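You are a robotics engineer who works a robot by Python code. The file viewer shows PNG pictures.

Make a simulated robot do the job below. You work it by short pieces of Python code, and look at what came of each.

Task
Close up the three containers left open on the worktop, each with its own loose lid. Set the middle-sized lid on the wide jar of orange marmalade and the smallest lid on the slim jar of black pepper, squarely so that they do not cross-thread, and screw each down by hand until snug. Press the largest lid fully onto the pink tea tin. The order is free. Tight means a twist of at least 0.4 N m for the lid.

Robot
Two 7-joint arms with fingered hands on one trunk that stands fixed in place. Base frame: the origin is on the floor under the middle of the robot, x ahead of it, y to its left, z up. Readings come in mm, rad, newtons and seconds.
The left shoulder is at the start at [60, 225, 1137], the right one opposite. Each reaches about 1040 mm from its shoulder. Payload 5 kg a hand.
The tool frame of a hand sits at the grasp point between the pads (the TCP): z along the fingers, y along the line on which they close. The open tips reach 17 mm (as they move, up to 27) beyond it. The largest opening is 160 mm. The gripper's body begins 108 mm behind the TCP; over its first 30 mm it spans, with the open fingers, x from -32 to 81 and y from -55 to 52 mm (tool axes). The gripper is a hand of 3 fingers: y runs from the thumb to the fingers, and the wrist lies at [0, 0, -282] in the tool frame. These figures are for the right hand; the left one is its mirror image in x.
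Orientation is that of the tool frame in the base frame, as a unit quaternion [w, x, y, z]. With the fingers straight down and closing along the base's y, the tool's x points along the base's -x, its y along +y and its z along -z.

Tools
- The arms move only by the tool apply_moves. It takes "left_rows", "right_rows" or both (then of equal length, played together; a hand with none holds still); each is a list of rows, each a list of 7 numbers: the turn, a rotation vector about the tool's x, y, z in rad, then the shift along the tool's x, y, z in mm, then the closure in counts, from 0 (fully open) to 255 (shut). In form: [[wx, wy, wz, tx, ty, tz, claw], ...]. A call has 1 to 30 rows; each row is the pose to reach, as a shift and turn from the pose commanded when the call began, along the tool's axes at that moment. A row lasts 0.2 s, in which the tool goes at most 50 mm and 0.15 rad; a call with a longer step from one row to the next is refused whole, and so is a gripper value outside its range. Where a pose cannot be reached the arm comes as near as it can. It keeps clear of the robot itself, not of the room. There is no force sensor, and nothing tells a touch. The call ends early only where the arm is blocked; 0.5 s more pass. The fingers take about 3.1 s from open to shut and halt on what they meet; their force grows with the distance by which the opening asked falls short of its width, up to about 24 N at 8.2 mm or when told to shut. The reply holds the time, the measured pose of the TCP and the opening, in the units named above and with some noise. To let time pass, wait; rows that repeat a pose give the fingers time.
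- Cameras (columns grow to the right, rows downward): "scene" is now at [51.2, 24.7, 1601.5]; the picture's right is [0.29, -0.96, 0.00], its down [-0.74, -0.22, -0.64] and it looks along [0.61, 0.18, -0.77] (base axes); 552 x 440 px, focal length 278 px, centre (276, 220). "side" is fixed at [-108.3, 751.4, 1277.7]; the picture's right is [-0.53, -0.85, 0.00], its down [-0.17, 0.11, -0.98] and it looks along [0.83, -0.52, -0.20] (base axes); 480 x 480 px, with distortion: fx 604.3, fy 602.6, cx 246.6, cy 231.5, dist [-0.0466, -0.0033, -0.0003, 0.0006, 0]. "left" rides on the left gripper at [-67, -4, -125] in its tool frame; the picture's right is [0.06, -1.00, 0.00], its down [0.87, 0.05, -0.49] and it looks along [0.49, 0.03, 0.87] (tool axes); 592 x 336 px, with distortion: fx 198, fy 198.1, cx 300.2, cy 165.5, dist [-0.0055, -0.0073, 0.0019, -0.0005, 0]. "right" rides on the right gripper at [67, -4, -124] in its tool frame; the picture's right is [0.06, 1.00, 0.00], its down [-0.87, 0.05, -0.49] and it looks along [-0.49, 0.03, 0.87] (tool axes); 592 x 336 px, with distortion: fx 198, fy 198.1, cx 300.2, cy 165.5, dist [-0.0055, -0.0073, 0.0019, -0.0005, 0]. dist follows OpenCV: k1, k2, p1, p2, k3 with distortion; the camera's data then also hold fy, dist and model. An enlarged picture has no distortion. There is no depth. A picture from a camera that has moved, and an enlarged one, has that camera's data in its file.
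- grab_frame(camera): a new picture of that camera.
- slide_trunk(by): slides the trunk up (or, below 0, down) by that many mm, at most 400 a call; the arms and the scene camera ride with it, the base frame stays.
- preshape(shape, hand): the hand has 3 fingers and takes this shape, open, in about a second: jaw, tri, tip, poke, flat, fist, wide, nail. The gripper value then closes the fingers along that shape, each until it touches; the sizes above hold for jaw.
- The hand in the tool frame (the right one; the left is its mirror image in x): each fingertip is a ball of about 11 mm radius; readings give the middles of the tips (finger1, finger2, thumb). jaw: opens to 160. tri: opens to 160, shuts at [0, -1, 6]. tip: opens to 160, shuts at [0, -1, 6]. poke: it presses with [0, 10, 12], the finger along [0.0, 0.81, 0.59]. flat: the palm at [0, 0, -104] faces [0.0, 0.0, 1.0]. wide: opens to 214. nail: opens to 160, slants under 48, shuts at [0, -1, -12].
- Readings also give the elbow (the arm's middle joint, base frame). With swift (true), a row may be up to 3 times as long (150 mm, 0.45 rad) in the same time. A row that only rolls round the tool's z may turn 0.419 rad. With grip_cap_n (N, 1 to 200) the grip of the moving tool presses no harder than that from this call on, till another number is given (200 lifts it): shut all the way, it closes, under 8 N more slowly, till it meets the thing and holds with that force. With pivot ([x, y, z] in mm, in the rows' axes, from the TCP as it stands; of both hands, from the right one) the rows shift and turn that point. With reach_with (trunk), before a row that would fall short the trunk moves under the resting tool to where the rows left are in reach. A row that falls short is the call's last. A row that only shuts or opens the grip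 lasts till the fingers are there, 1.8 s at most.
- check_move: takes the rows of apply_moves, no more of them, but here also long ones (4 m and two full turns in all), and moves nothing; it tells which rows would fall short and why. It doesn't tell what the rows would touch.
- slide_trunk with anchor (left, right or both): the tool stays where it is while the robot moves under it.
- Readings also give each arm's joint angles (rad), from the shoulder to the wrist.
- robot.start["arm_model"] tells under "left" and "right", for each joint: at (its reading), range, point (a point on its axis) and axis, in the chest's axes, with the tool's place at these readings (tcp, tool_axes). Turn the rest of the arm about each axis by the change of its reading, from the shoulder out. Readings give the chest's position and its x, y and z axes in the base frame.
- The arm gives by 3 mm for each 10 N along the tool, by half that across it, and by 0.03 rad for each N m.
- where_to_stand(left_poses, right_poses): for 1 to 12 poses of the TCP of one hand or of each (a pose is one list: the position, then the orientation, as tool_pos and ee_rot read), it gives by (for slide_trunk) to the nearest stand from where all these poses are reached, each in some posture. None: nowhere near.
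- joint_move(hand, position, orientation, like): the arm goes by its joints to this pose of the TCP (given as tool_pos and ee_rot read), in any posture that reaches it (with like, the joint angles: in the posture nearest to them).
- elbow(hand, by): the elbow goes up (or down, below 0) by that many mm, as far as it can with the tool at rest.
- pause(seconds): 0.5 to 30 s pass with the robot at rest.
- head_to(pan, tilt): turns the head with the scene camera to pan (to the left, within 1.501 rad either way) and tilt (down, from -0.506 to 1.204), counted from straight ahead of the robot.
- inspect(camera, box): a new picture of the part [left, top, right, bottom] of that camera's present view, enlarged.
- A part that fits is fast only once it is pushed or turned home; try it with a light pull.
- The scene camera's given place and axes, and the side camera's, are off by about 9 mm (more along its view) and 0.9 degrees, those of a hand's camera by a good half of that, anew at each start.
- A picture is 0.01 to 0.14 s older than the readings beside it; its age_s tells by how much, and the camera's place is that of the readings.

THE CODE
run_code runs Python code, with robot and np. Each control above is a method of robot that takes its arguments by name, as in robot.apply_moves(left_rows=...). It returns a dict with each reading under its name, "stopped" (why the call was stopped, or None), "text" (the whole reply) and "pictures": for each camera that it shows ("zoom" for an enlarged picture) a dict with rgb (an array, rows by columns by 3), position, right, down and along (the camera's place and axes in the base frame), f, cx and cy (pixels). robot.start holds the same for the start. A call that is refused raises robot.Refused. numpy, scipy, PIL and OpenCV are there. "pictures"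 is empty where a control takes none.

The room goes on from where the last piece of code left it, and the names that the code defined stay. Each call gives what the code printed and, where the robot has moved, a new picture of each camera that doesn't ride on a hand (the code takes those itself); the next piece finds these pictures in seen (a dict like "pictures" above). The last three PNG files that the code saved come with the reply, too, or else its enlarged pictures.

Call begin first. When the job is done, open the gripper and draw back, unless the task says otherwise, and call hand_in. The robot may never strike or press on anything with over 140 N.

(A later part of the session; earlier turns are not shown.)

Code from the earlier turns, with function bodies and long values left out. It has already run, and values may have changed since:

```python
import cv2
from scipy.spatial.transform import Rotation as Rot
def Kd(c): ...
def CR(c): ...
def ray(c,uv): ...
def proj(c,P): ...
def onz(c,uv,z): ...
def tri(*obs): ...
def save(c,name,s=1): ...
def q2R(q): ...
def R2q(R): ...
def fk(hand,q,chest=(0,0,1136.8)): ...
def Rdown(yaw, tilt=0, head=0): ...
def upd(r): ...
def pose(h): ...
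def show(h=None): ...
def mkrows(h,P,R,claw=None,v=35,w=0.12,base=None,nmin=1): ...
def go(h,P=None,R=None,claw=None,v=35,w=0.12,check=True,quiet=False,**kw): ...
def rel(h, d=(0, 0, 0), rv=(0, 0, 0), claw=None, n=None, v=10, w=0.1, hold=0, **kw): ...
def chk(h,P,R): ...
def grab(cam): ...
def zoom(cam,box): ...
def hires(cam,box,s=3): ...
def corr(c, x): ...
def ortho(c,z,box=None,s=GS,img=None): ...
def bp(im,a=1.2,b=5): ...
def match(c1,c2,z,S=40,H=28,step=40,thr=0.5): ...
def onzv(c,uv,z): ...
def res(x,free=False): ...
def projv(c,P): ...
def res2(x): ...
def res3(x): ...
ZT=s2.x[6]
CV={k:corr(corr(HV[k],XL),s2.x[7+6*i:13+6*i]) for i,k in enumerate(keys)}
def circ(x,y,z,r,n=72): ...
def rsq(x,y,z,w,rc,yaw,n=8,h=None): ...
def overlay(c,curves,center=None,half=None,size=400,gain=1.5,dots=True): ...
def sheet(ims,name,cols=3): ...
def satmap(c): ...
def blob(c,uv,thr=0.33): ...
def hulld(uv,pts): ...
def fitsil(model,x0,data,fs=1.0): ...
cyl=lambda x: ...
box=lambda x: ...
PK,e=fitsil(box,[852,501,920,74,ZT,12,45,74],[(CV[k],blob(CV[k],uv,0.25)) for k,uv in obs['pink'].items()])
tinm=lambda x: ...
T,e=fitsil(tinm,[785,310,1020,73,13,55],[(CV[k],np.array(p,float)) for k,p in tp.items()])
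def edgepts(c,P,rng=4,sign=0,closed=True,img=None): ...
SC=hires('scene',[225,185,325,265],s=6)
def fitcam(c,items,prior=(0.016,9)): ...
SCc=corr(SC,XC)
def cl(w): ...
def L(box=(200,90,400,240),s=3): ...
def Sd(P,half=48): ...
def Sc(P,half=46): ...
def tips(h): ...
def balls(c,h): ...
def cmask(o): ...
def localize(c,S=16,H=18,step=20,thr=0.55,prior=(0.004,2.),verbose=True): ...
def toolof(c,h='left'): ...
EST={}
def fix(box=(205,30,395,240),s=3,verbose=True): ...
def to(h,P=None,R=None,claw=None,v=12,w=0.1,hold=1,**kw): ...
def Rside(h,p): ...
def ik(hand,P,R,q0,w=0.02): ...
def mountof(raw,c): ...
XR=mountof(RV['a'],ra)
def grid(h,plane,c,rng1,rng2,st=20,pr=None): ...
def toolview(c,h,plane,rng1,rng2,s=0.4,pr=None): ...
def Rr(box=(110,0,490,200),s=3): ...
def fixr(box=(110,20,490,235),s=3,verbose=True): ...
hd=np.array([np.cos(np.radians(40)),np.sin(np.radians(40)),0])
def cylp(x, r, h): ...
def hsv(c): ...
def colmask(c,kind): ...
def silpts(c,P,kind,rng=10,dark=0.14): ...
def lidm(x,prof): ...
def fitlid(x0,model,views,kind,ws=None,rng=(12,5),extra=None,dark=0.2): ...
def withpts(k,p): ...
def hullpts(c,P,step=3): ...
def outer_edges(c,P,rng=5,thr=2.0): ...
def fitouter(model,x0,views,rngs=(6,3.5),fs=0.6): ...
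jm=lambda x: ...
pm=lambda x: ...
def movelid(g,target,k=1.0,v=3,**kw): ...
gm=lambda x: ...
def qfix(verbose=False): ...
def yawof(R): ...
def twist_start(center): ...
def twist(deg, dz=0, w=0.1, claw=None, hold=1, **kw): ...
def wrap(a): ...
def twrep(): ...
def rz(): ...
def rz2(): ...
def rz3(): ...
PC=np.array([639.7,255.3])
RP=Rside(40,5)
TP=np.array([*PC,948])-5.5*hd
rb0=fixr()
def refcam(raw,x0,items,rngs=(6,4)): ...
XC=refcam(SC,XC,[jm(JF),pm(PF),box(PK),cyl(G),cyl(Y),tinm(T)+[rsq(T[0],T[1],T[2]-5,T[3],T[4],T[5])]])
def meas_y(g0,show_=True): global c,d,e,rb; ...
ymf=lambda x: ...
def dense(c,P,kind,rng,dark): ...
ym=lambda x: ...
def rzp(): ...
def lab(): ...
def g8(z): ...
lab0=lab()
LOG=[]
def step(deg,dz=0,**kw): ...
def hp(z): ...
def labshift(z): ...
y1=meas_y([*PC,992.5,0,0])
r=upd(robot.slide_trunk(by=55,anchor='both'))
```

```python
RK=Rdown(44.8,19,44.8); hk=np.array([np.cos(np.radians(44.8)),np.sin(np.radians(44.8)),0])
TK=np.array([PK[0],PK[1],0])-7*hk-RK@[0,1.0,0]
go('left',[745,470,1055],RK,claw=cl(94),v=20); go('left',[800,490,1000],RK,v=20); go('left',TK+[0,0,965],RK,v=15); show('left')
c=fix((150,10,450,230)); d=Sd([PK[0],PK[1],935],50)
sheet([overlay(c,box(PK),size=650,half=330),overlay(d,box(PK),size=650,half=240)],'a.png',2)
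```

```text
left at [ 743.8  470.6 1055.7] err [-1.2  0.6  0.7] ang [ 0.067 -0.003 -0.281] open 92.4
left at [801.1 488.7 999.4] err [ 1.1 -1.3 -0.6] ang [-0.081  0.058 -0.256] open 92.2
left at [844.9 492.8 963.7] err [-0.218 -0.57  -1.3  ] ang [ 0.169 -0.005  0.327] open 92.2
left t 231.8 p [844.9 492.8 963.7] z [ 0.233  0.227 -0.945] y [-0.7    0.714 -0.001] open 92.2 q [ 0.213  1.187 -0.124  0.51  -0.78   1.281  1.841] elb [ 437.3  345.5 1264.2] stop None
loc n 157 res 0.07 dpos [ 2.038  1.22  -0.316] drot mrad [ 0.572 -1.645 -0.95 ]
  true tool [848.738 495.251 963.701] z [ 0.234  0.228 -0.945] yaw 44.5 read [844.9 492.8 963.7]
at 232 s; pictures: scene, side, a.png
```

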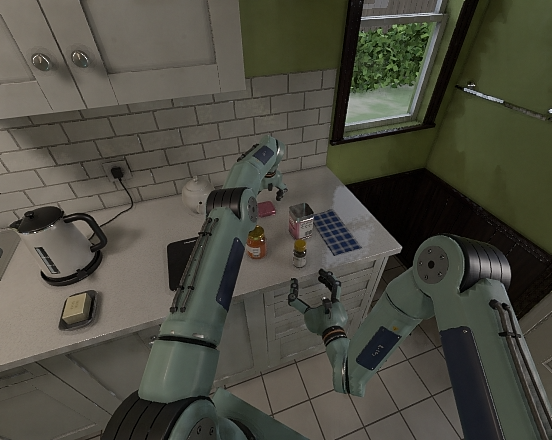

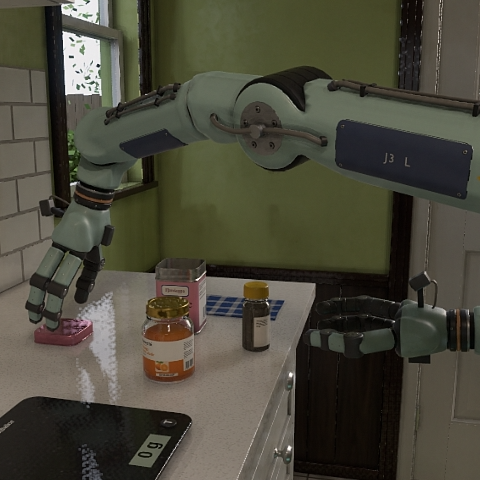

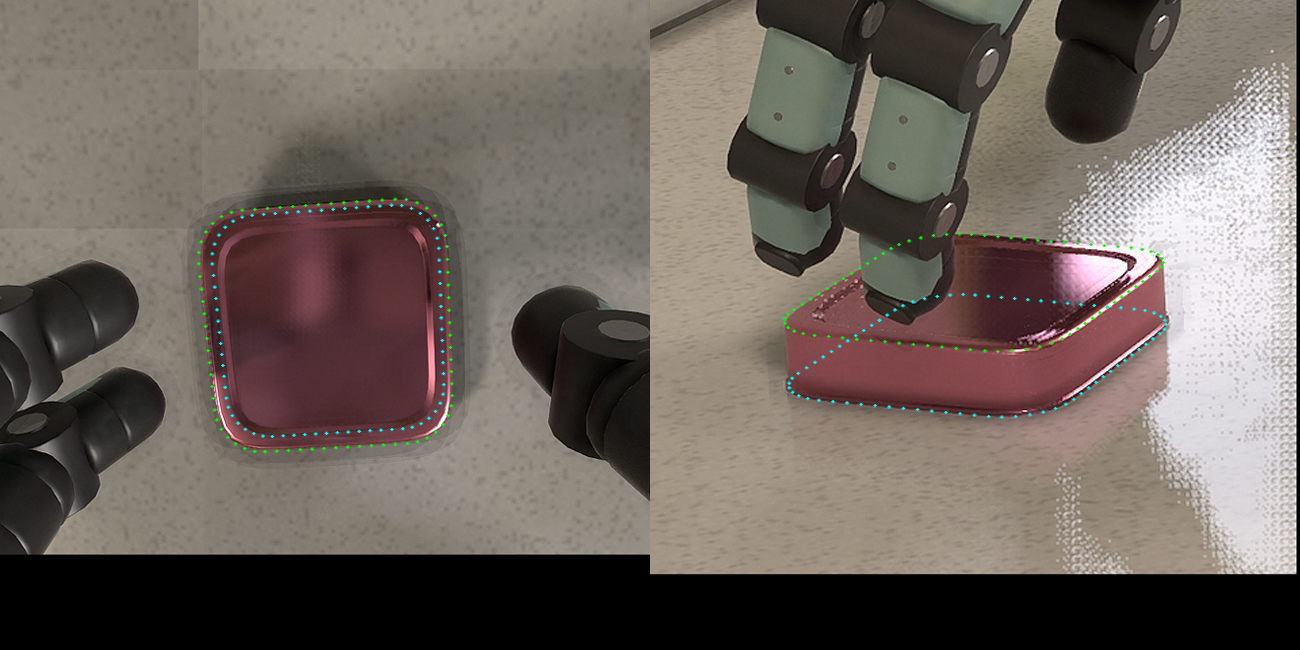

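```python
to('left',TK+[0,0,936],RK,v=8); c=fix(); p0=EST['left'][0].copy(); dz=0
for i in range(3):
    rel('left',[0,0,-1.5],hold=1); dz-=1.5; c=fix(verbose=False); p,R=EST['left']; lag=p[2]-p0[2]-dz; print(p,lag)
    if lag>0.8 or p[2]<932.3: break
d0=Sd([PK[0],PK[1],925],50)
rel('left',[0,0,0.7])
r=rel('left',claw=255,hold=3,grip_cap_n=5); r=upd(robot.pause(seconds=0.8)); print(r['left_opening'],r['left_fingertips'])
c=fix((150,10,450,260)); d=Sd([PK[0],PK[1],925],50)
sheet([overlay(d0,box(PK),size=520,half=240),overlay(c,box(PK),size=520,half=330),overlay(d,box(PK),size=520,half=240)],'a.png',3)
```

```text
loc n 62 res 0.06 dpos [ 2.446  0.218 -1.414] drot mrad [ 0.817 -1.519 -1.535]
  true tool [844.662 492.515 936.112] z [ 0.229  0.233 -0.945] yaw 44.82 read [840.8 492.  938.1]
[845.167 492.653 934.149] -0.46296723205114176
[845.135 492.78  932.828] -0.283797485675791
[845.51  492.246 932.439] 0.8268831412223108
74.9 [[-15.1, 46.0, 5.9], [14.6, 49.4, 6.5], [0.1, -50.7, 5.4]]
loc n 149 res 0.08 dpos [ 2.326  1.494 -1.146] drot mrad [ 0.243 -1.67  -1.394]
  true tool [845.271 492.253 932.687] z [ 0.228  0.234 -0.945] yaw 44.82 read [841.6 490.6 934.6]
at 237 s; pictures: scene, side, a.png
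```

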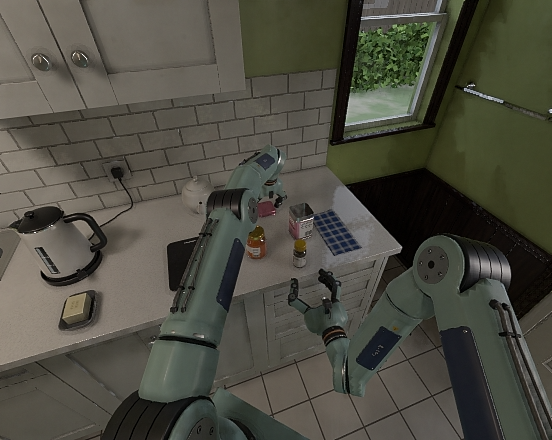

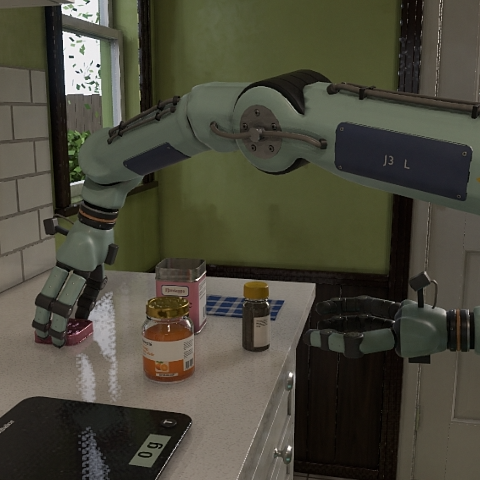

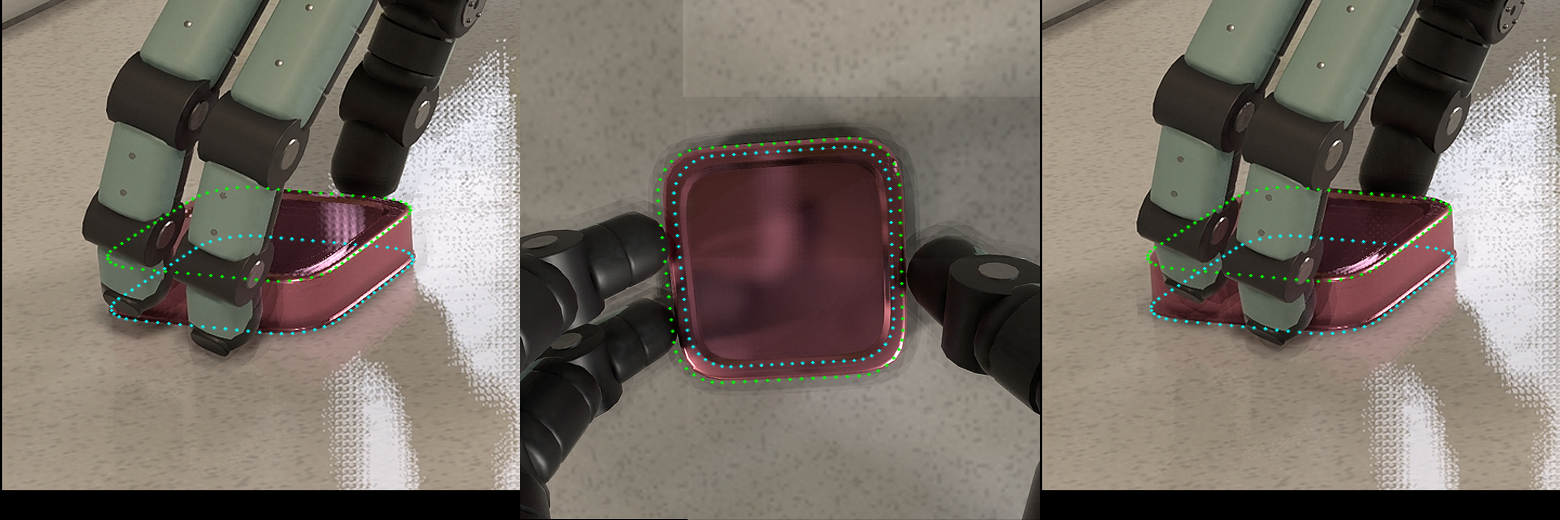

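```python
rel('left',claw=255,hold=1,grip_cap_n=8)
rel('left',[0,0,1.5]); r=rel('left',[-30,-1,0],v=5,hold=1); print(r['left_opening']); c0=fix((150,10,450,260))
r=rel('left',[-85,-3,0],v=6,hold=1); print(r['left_opening']); c=fix((150,10,450,260)); d=Sd([735,495,925],55)
B=PK.copy(); B0=PK.copy(); B0[:2]+=[-30,-1]; B[:2]+=[-115,-4]
sheet([overlay(c0,box(B0),size=520,half=330),overlay(c,box(B),size=520,half=330),overlay(d,box(B),size=520,half=240)],'a.png',3)
```

```text
73.7
loc n 126 res 0.08 dpos [ 1.496  1.083 -0.003] drot mrad [ 0.507 -0.951  0.012]
  true tool [815.474 491.828 933.901] z [ 0.23   0.234 -0.945] yaw 44.82 read [813.8 490.8 936.2]
73.7
loc n 117 res 0.1 dpos [ 0.846  0.591 -0.73 ] drot mrad [-0.66  -1.009  0.462]
  true tool [728.322 489.212 934.378] z [ 0.229  0.234 -0.945] yaw 44.78 read [727.  487.6 935.3]
at 244 s; pictures: scene, side, a.png
```

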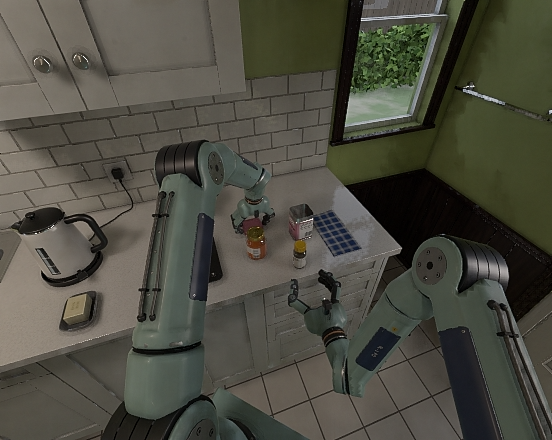

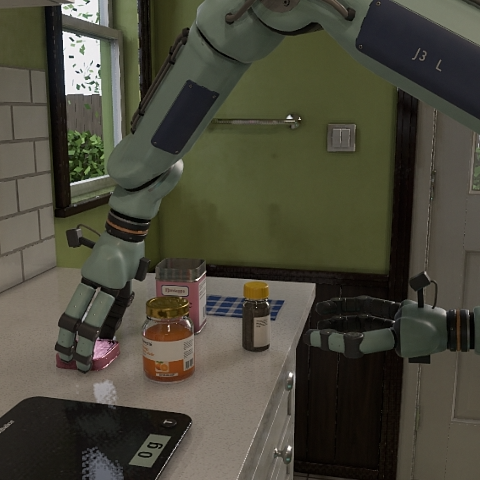

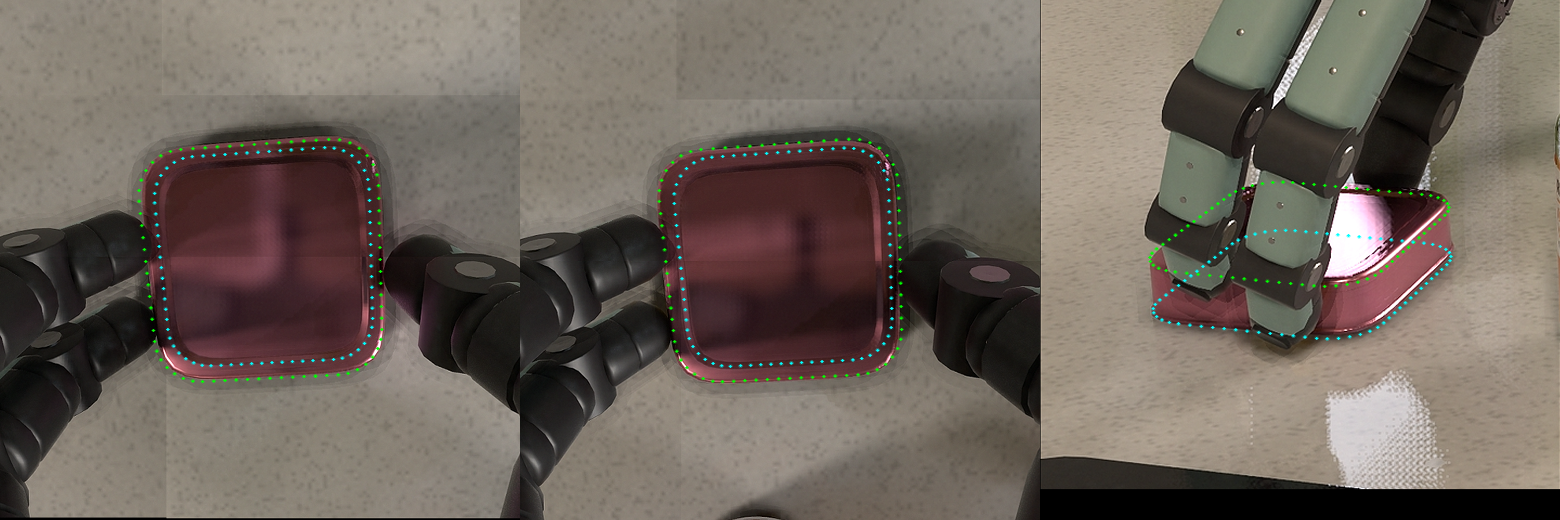

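```python
rel('left',[0,0,-1.2]); rel('left',claw=cl(80),hold=1); rel('left',claw=cl(94),hold=1)
rel('left',[0,0,30],v=8); c0=fix((150,10,450,260))
to('left',[735,494.5,965],Rdown(44.8),v=5,w=0.06); c=fix((150,10,450,260)); d=Sd([735,495,925],55)
def pkm(x,w=77.1,h=17.4,rc=15.0):
    R=Rot.from_rotvec([x[3],x[4],0]).as_matrix()
    return [rsq(0,0,z,w-2*i,rc-i,x[5])@R.T+x[:3] for i,z in [(-0.1,0.5),(0.4,0),(0.1,h-1.3),(0.5,h-0.4),(1.4,h)]]
pkf=lambda x: pkm(x,x[6],x[7],x[8])
k1,data=fitlid([734,495,ZT,0,0,44.8,77.1,17.4,15],pkf,[c0,c,d],'pink',ws=[1,1,.4],rng=(12,5,3),dark=0.1)
sheet([overlay(withpts(k,q),[pkf(k1)[0],pkf(k1)[3]],size=520) for k,q in data],'a.png',3)
```

```text
loc n 178 res 0.08 dpos [ 0.365  0.495 -0.868] drot mrad [-0.336  0.023  0.422]
  true tool [729.576 488.877 962.969] z [ 0.229  0.232 -0.945] yaw 44.84 read [727.7 488.3 963.8]
loc n 245 res 0.06 dpos [ 1.379  1.429 -0.994] drot mrad [ 0.099 -0.499  1.681]
  true tool [734.545 495.748 965.765] z [ 0.002 -0.    -1.   ] yaw 44.78 read [731.7 494.4 965.4]
fit [733.99  494.919 905.03 ] tilt deg [0.42  1.232] [45.032 77.945 18.035 15.485] res 0.36887096021170007 [882, 881, 609]
at 250 s; pictures: scene, side, a.png
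```

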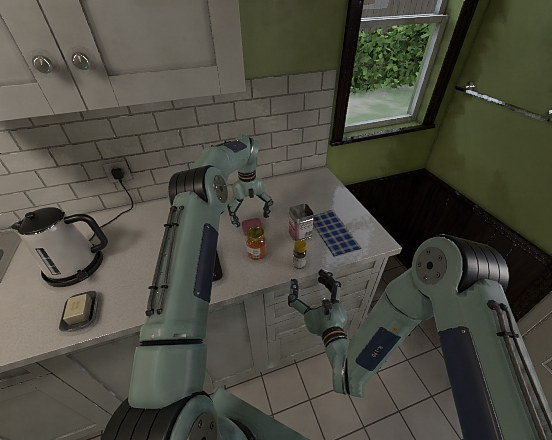

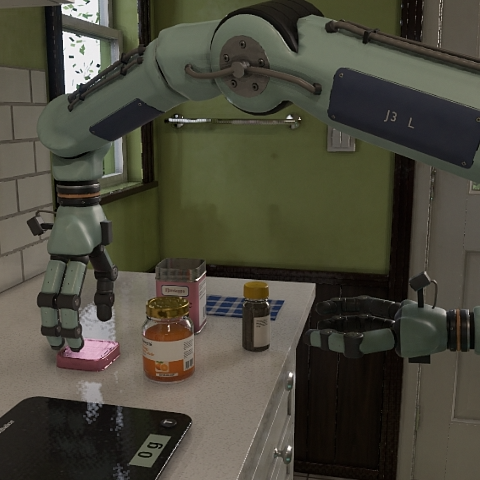

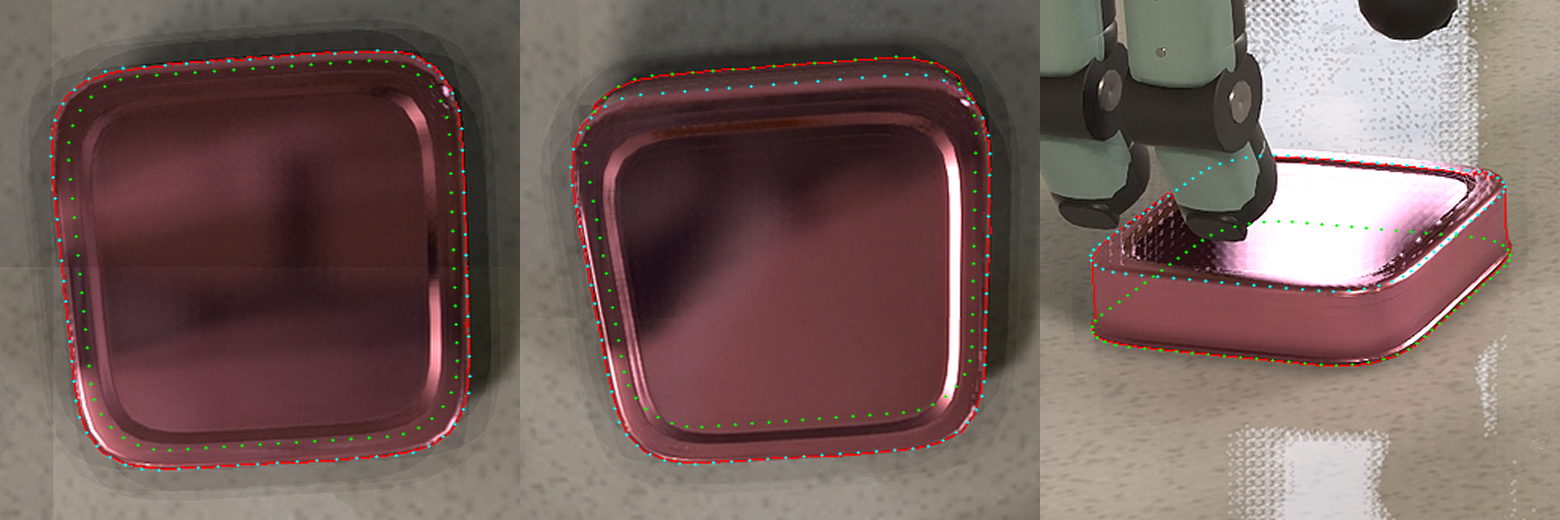

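```python
RL=Rdown(45.0); TL=np.array([734.0,494.9,0])-RL@[0,0.3,0]
to('left',TL+[0,0,935],RL,v=8); c=fix((150,10,450,260)); to('left',TL+[0,0,927.8],RL,v=3); c=fix((150,10,450,260))
r=rel('left',claw=255,hold=3,grip_cap_n=6); r=upd(robot.pause(seconds=0.6)); print(r['left_opening'],r['left_fingertips'])
r=rel('left',claw=255,hold=2,grip_cap_n=14); print(r['left_opening'],r['left_fingertips'])
r=rel('left',[0,0,25],v=5,hold=1); print(r['left_opening'],r['left_fingertips'])
c=fix((150,10,450,260)); d=Sd([735,495,945],55)
pk=lambda x: pkm(x,77.3,17.7,15.2)
k1,data=fitlid([734,495,ZT+25,0,0,45],pk,[c,d],'pink',ws=[1,.5],rng=(12,5,3),dark=0.12)
sheet([overlay(withpts(k,q),[pk(k1)[0],pk(k1)[3]],size=600) for k,q in data],'a.png',2)
```

```text
loc n 132 res 0.07 dpos [ 0.618  1.524 -0.276] drot mrad [1.389 0.279 0.524]
  true tool [733.587 494.826 934.36 ] z [ 0.002  0.    -1.   ] yaw 44.81 read [730.8 491.8 935.3]
loc n 119 res 0.07 dpos [ 1.803  1.249 -1.147] drot mrad [-0.078 -0.814 -0.182]
  true tool [734.775 493.577 927.377] z [-0.006 -0.004 -1.   ] yaw 45.26 read [730.9 491.8 929.3]
77.1 [[-14.9, 48.5, 6.2], [14.4, 48.2, 6.2], [-0.4, -51.6, 4.1]]
76.1 [[-14.9, 48.5, 6.2], [14.4, 48.2, 6.2], [0.5, -50.9, 4.7]]
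76.1 [[-14.9, 48.5, 6.2], [14.4, 48.2, 6.2], [0.5, -50.9, 4.7]]
loc n 167 res 0.07 dpos [ 1.869  1.788 -1.533] drot mrad [-0.849 -0.111  0.359]
  true tool [735.802 493.543 953.055] z [-0.006 -0.003 -1.   ] yaw 45.26 read [733.7 490.6 954.1]
fit [736.649 493.544 931.8  ] tilt deg [-0.867  1.082] [45.034] res 0.5951189041167595 [931, 290]
at 256 s; pictures: scene, side, a.png
```

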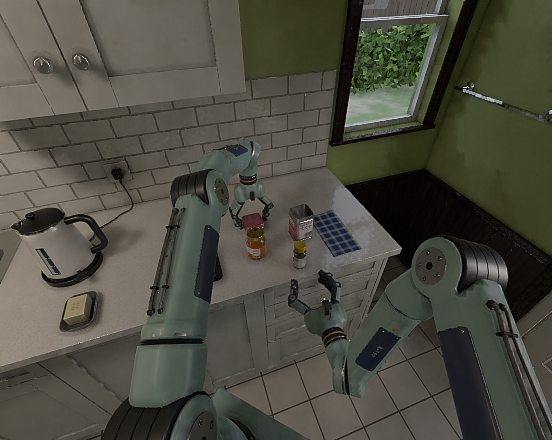

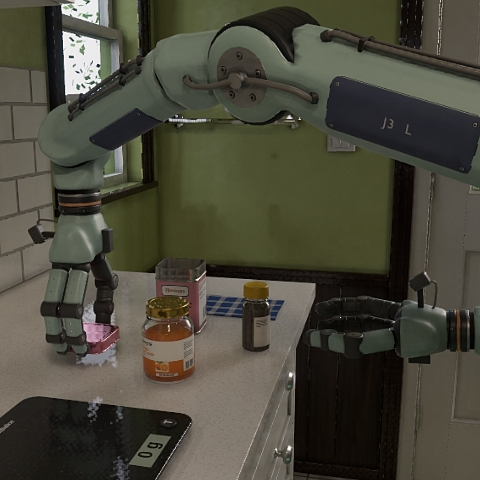

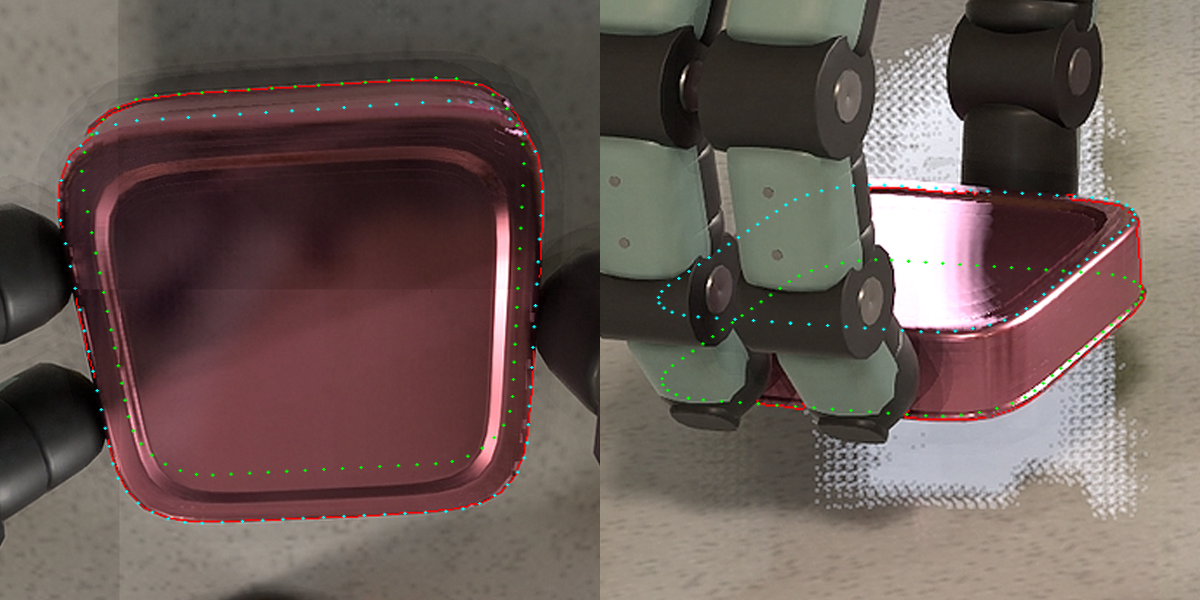

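```python
to('left',[733,480,1010],RL,v=10); to('left',[725,435,1035],RL,v=10); to('left',[722,420,1066],RL,v=10)
go('right',[640,120,985],Rside(55,6),claw=cl(40),v=20); go('right',[716,172,972],Rside(62,4),v=15); show()
rb=fixr((110,0,490,230)); c=fix((110,0,490,300)); d=Sd([T[0],T[1],1000],48); e=Sc([T[0],T[1],1000])
save(rb,'b.png')
tm=lambda x:[rsq(x[0],x[1],x[2],x[3],x[4],x[5]),rsq(x[0],x[1],x[2]-19.5,x[3]+2.4,x[4]+1.2,x[5]),rsq(x[0],x[1],ZT+1,x[3]+2,x[4]+1,x[5])]
sheet([overlay(k,tm(T),size=600) for k in (rb,c,d,e)],'a.png',2)
```

```text
right at [640.  118.4 985.5] err [ 0.  -1.6  0.5] ang [ 0.015  0.122 -0.05 ] open 40.7
right at [715.4 171.6 971. ] err [-0.6 -0.4 -1. ] ang [0.208 0.08  0.079] open 40.4
left t 264.3 p [ 718.6  418.2 1066. ] z [-0.003  0.001 -1.   ] y [-0.706  0.708  0.003] open 76.1 q [ 0.171  0.808 -0.042  0.979 -0.782  1.548  1.778] elb [ 374.9  362.6 1407.6] stop None
right t 264.3 p [715.4 171.6 971. ] z [ 0.465  0.883 -0.068] y [ 0.885 -0.466 -0.002] open 40.4 q [-0.398  1.3   -0.361  1.609 -0.41  -1.513  2.283] elb [ 431.7 -117.9 1306.1] stop None
loc n 134 res 0.09 dpos [ 2.693 -0.577 -0.916] drot mrad [-1.333  0.04   0.277]
  true tool R [716.992 168.698 970.413] z [ 0.469  0.881 -0.071] y [ 0.883 -0.47  -0.   ] read [715.4 171.6 971. ]
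loc n 347 res 0.07 dpos [ 0.738 -0.119 -0.461] drot mrad [-0.246 -1.188 -1.356]
  true tool [ 719.992  418.805 1066.372] z [-0.003  0.004 -1.   ] yaw 44.75 read [ 718.6  418.2 1066. ]
at 264 s; pictures: scene, side, b.png, a.png
```

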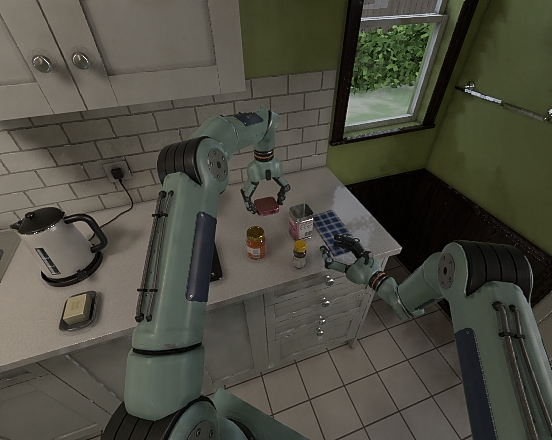

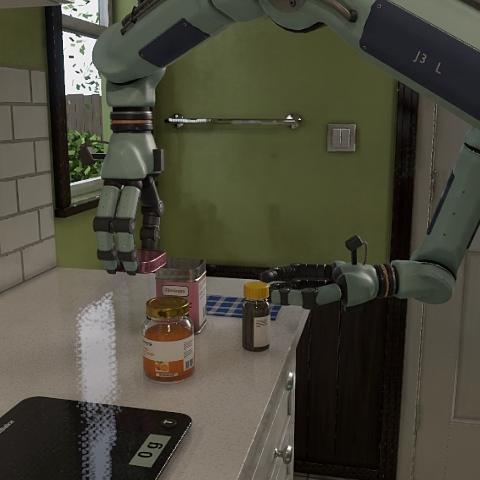

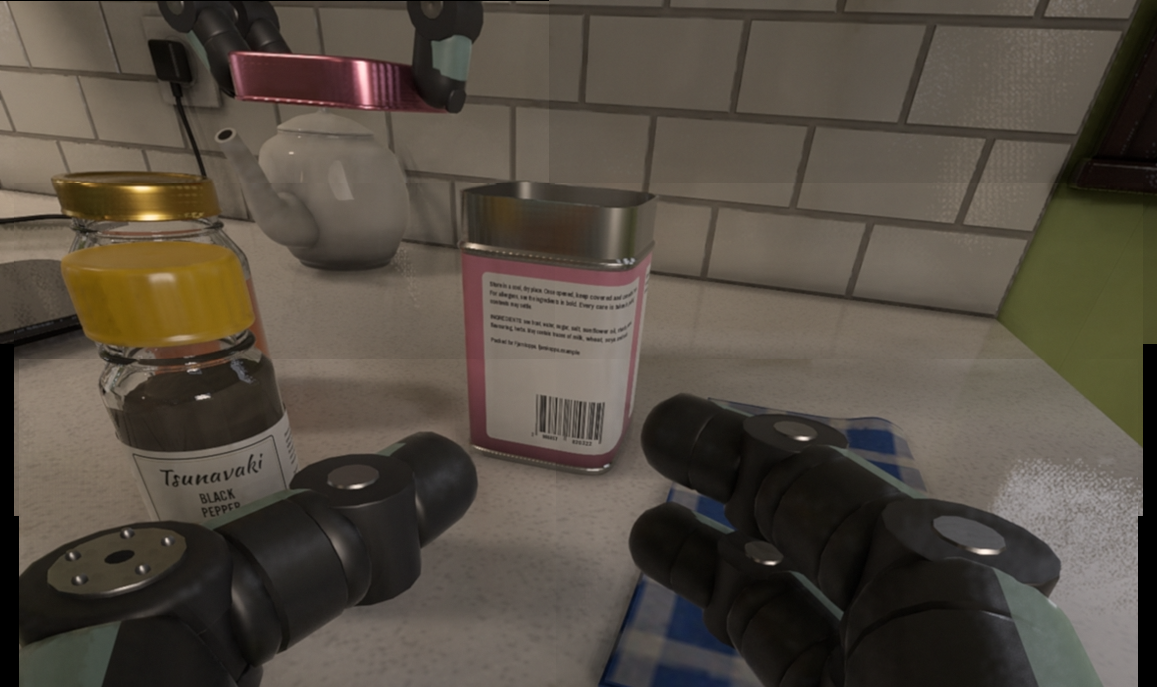

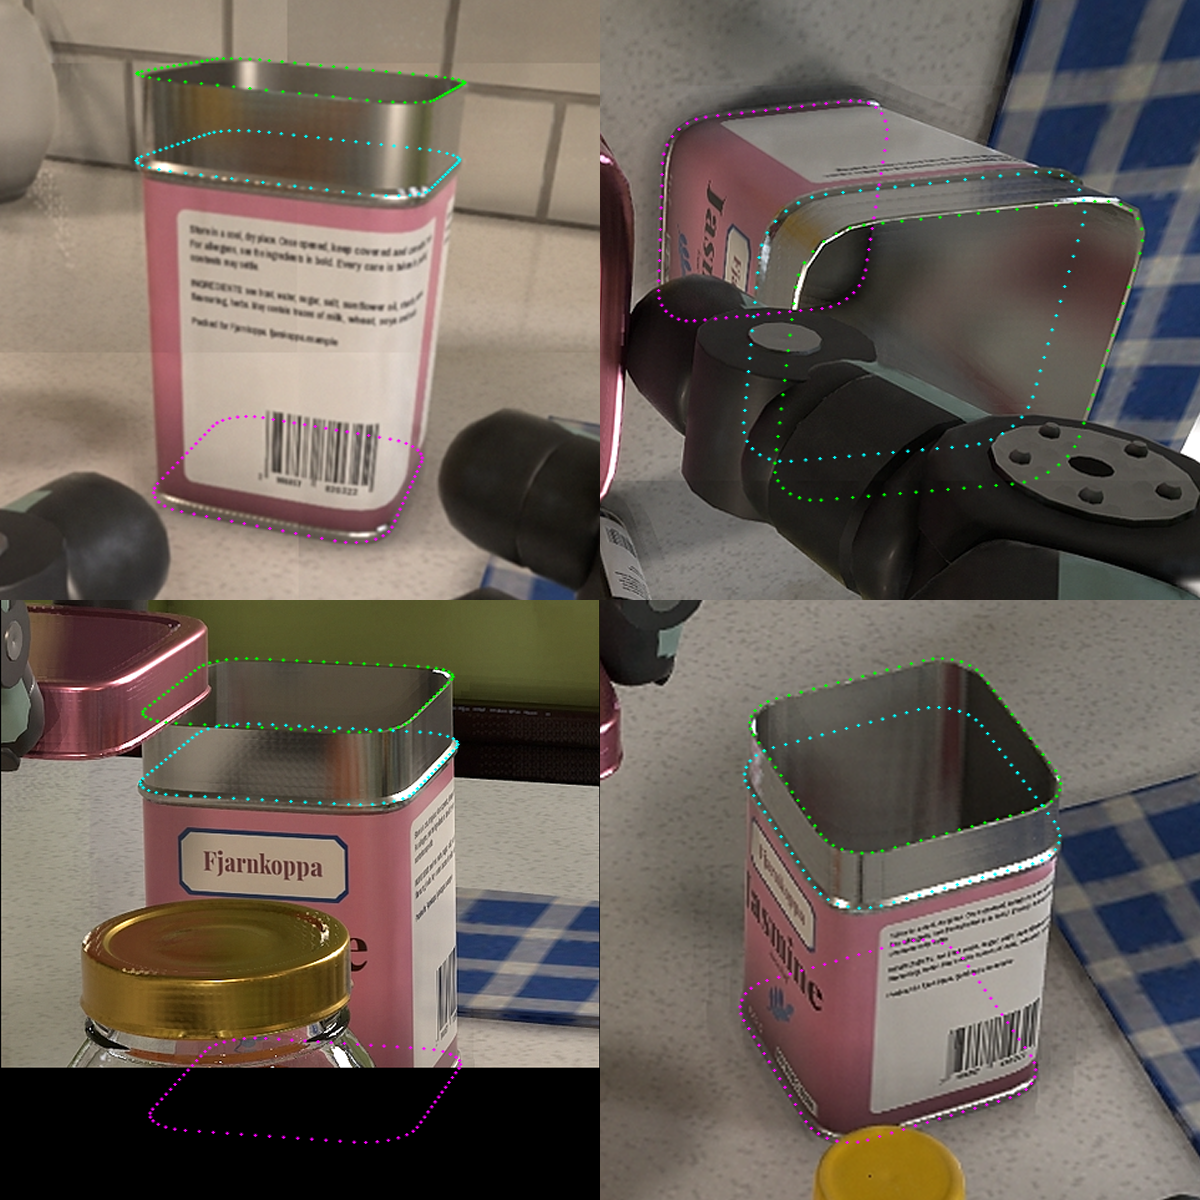

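```python
tmf=lambda x:[rsq(x[0],x[1],x[2],x[3],x[4],x[5]),rsq(x[0],x[1],x[2]-20,x[3]+x[6],x[4]+x[6]/2,x[5]),rsq(x[0],x[1],ZT+1,x[3]+x[7],x[4]+x[7]/2,x[5])]
TF,data=fitouter(tmf,np.r_[T,2.4,1.5],[CV[k] for k in 'abde']+[rb,SCc and corr(SC,XC)],rngs=(5,3))
sheet([overlay(withpts(k,p),tmf(TF)[:1],size=450) for k,p in data],'b.png',3)
TC=TF[:2]; TZ=TF[2]; TY=TF[5]
to('left',[TC[0]-0.6,TC[1]+0.3,1066],Rdown(TY+0.2),v=12)
to('left',[TC[0]-0.6,TC[1]+0.3,1052],Rdown(TY+0.2),v=5); show('left')
def meas_k(g0):
    global c,rb,d,e
    c=fix((110,0,490,300)); rb=localize(corr(hires('right',[200,0,400,200],5),XR),verbose=False) if False else rb
    z=corr(hires('right',[235,10,365,130],5),XR); z['position'],z['right'],z['down'],z['along']=[rb0[k] for k in('position','right','down','along')]
    d=Sd([*TC,1020],45); e=Sc([*TC,1020])
    k1,data=fitlid(g0,pk,[c,z,d,e],'pink',ws=[1,1,.5,.6],rng=(12,5,3),dark=0.1); print('yaw',k1[5],'tin',TC,TY)
    sheet([overlay(withpts(k,q),[pk(k1)[0],pk(k1)[3]]+tmf(TF)[:1],size=650) for k,q in data],'a.png',2); return k1
rb0=rb; p,R=EST['left']
k1=meas_k([*TC,1031,0,0,TY])
```

```text
fit [ 786.722  310.889 1020.761   73.971   14.804   47.278    0.53     2.291] res 0.6514817852168733
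left t 268.1 p [ 785.8  310.3 1052.4] z [ 0.004 -0.    -1.   ] y [-0.742  0.67  -0.003] open 76.1 q [ 0.017  1.058 -0.087  0.625 -0.806  1.73   1.848] elb [ 429.5  290.5 1339.6] stop None
loc n 207 res 0.09 dpos [ 2.28  -1.545 -0.265] drot mrad [ 0.636 -0.951  0.59 ]
  true tool [ 787.797  309.527 1052.703] z [ 0.004  0.    -1.   ] yaw 47.78 read [ 785.8  310.3 1052.4]
fit [ 788.955  309.709 1031.794] tilt deg [-0.417 -0.327] [47.528] res 0.6533800559374754 [1065, 662, 287, 262]
yaw 47.52825544754078 tin [786.722 310.889] 47.27837896366404
at 268 s; pictures: scene, side, b.png, a.png
```

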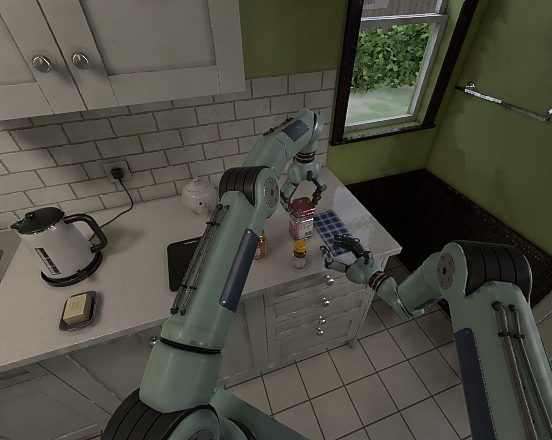

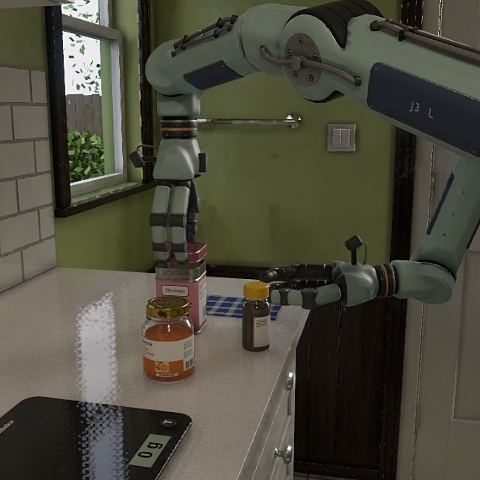

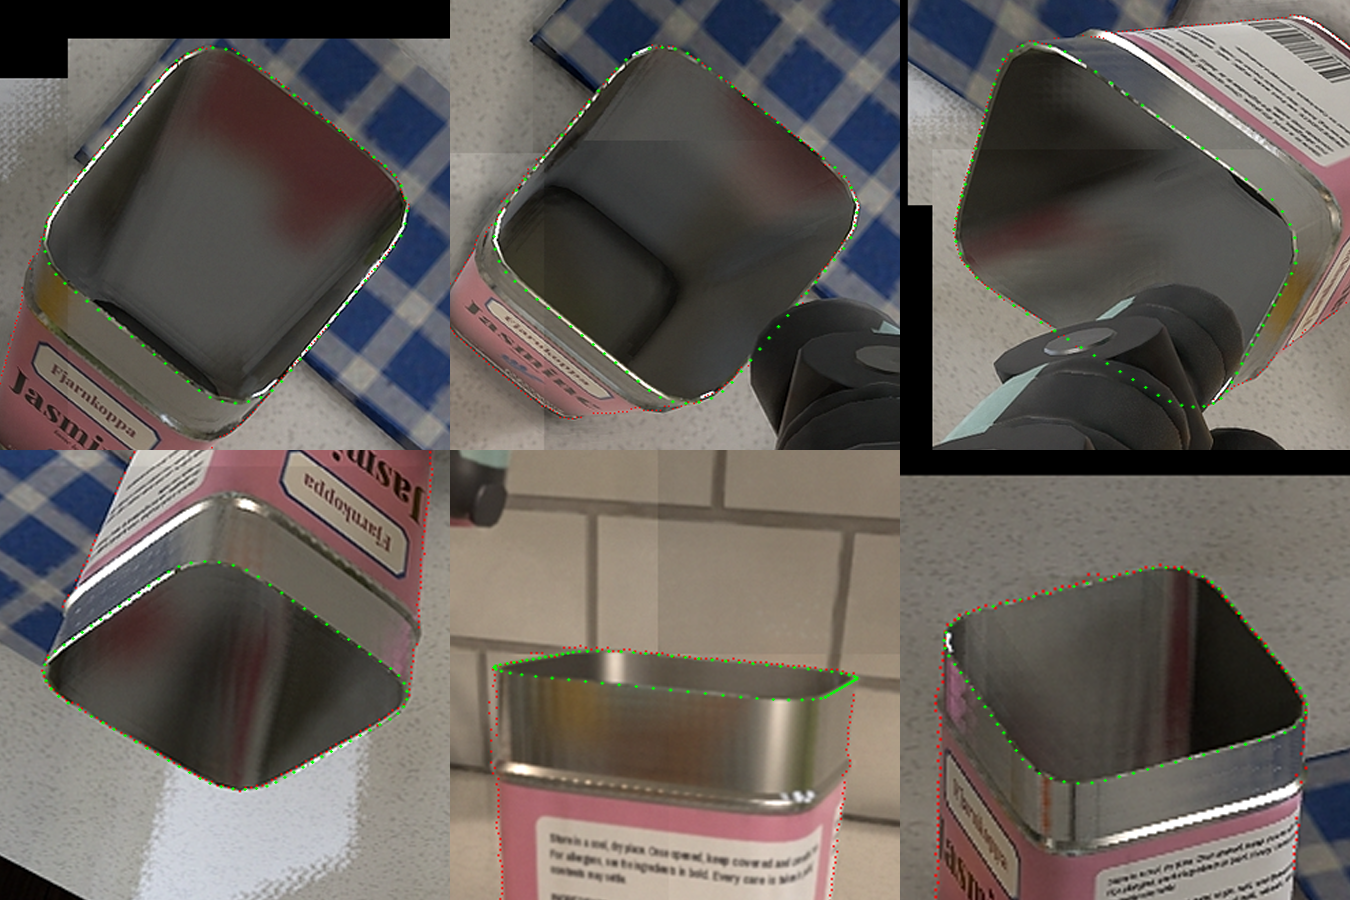

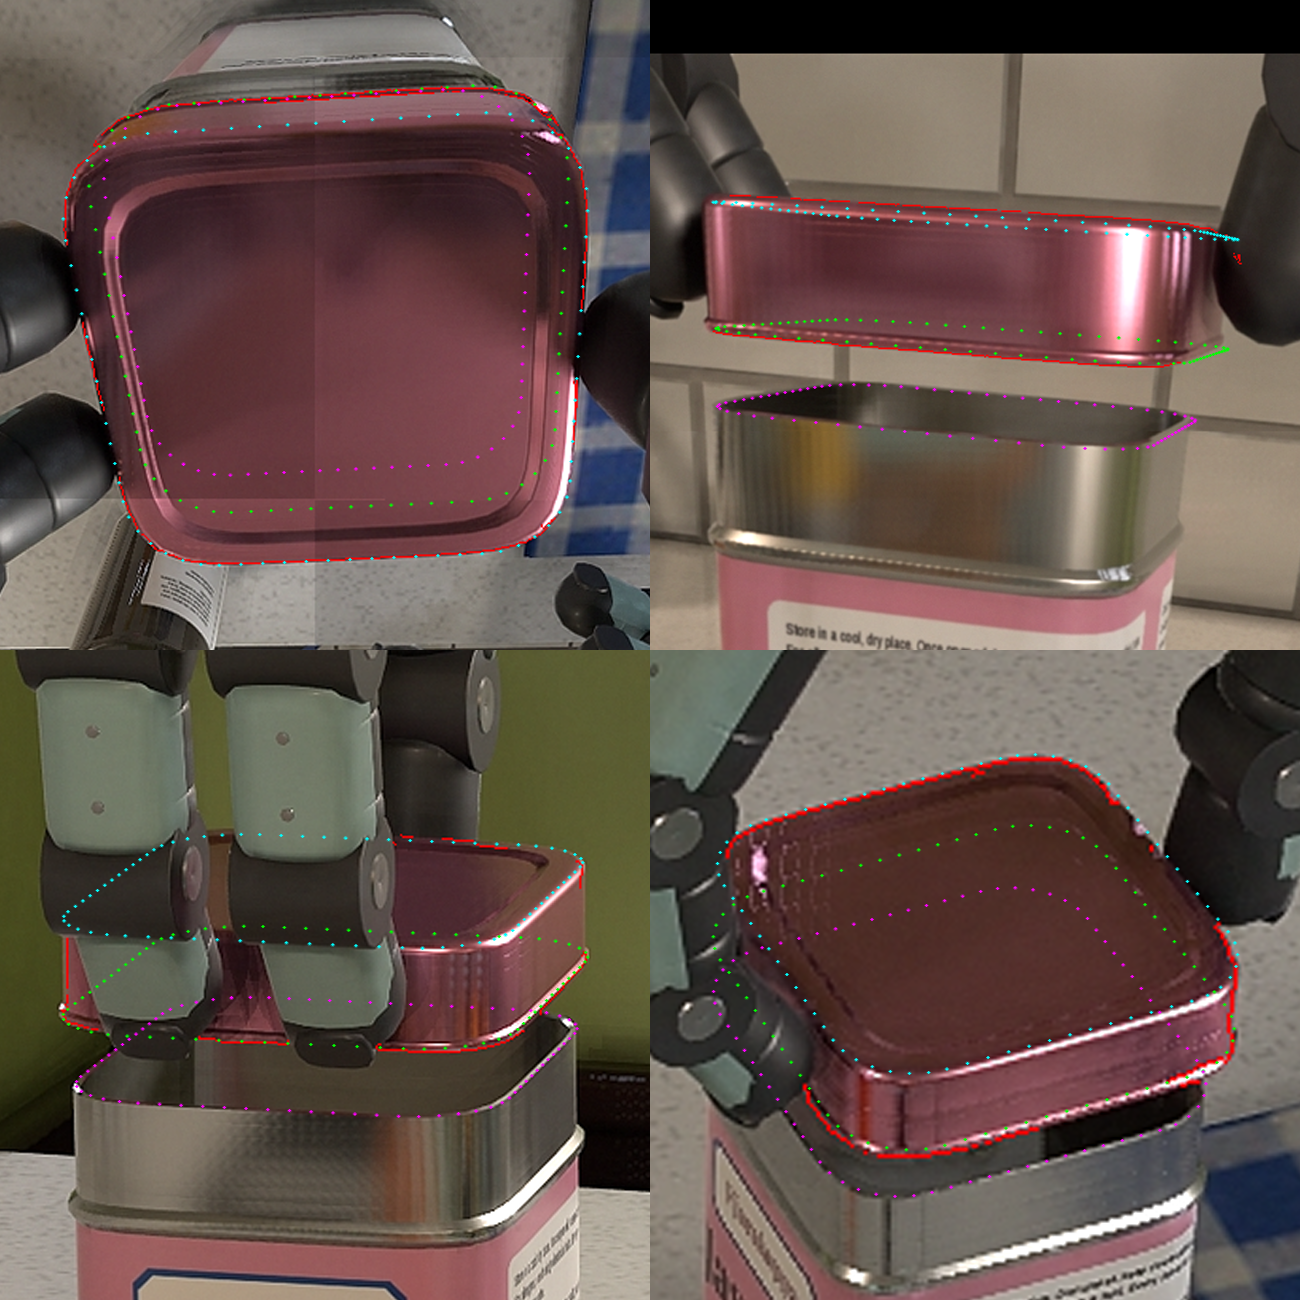

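```python
TC=np.array([786.6,311.0]); TZ=1021.0
def movek(g,target,k=1.0,v=3):
    p,R=EST['left']; dR=Rot.from_rotvec([-k*g[3],-k*g[4],np.radians(TY-g[5])]).as_matrix()
    return to('left',np.array(target)+dR@(p-g[:3]),dR@R,v=v)
movek(k1,[*TC,TZ+3.5],0.6)
k1=meas_k([*TC,TZ+3.5,0,0,TY])
```

```text
loc n 205 res 0.09 dpos [ 2.113 -1.102  0.468] drot mrad [-1.078  1.554  0.101]
  true tool [ 785.221  312.008 1045.092] z [-0.001  0.008 -1.   ] yaw 47.34 read [ 782.3  313.2 1045. ]
fit [ 786.241  312.327 1024.174] tilt deg [ 0.465 -0.557] [47.086] res 0.6708280561116453 [1066, 568, 261, 312]
yaw 47.08608663338041 tin [786.6 311. ] 47.27837896366404
at 269 s; pictures: scene, side, a.png
```

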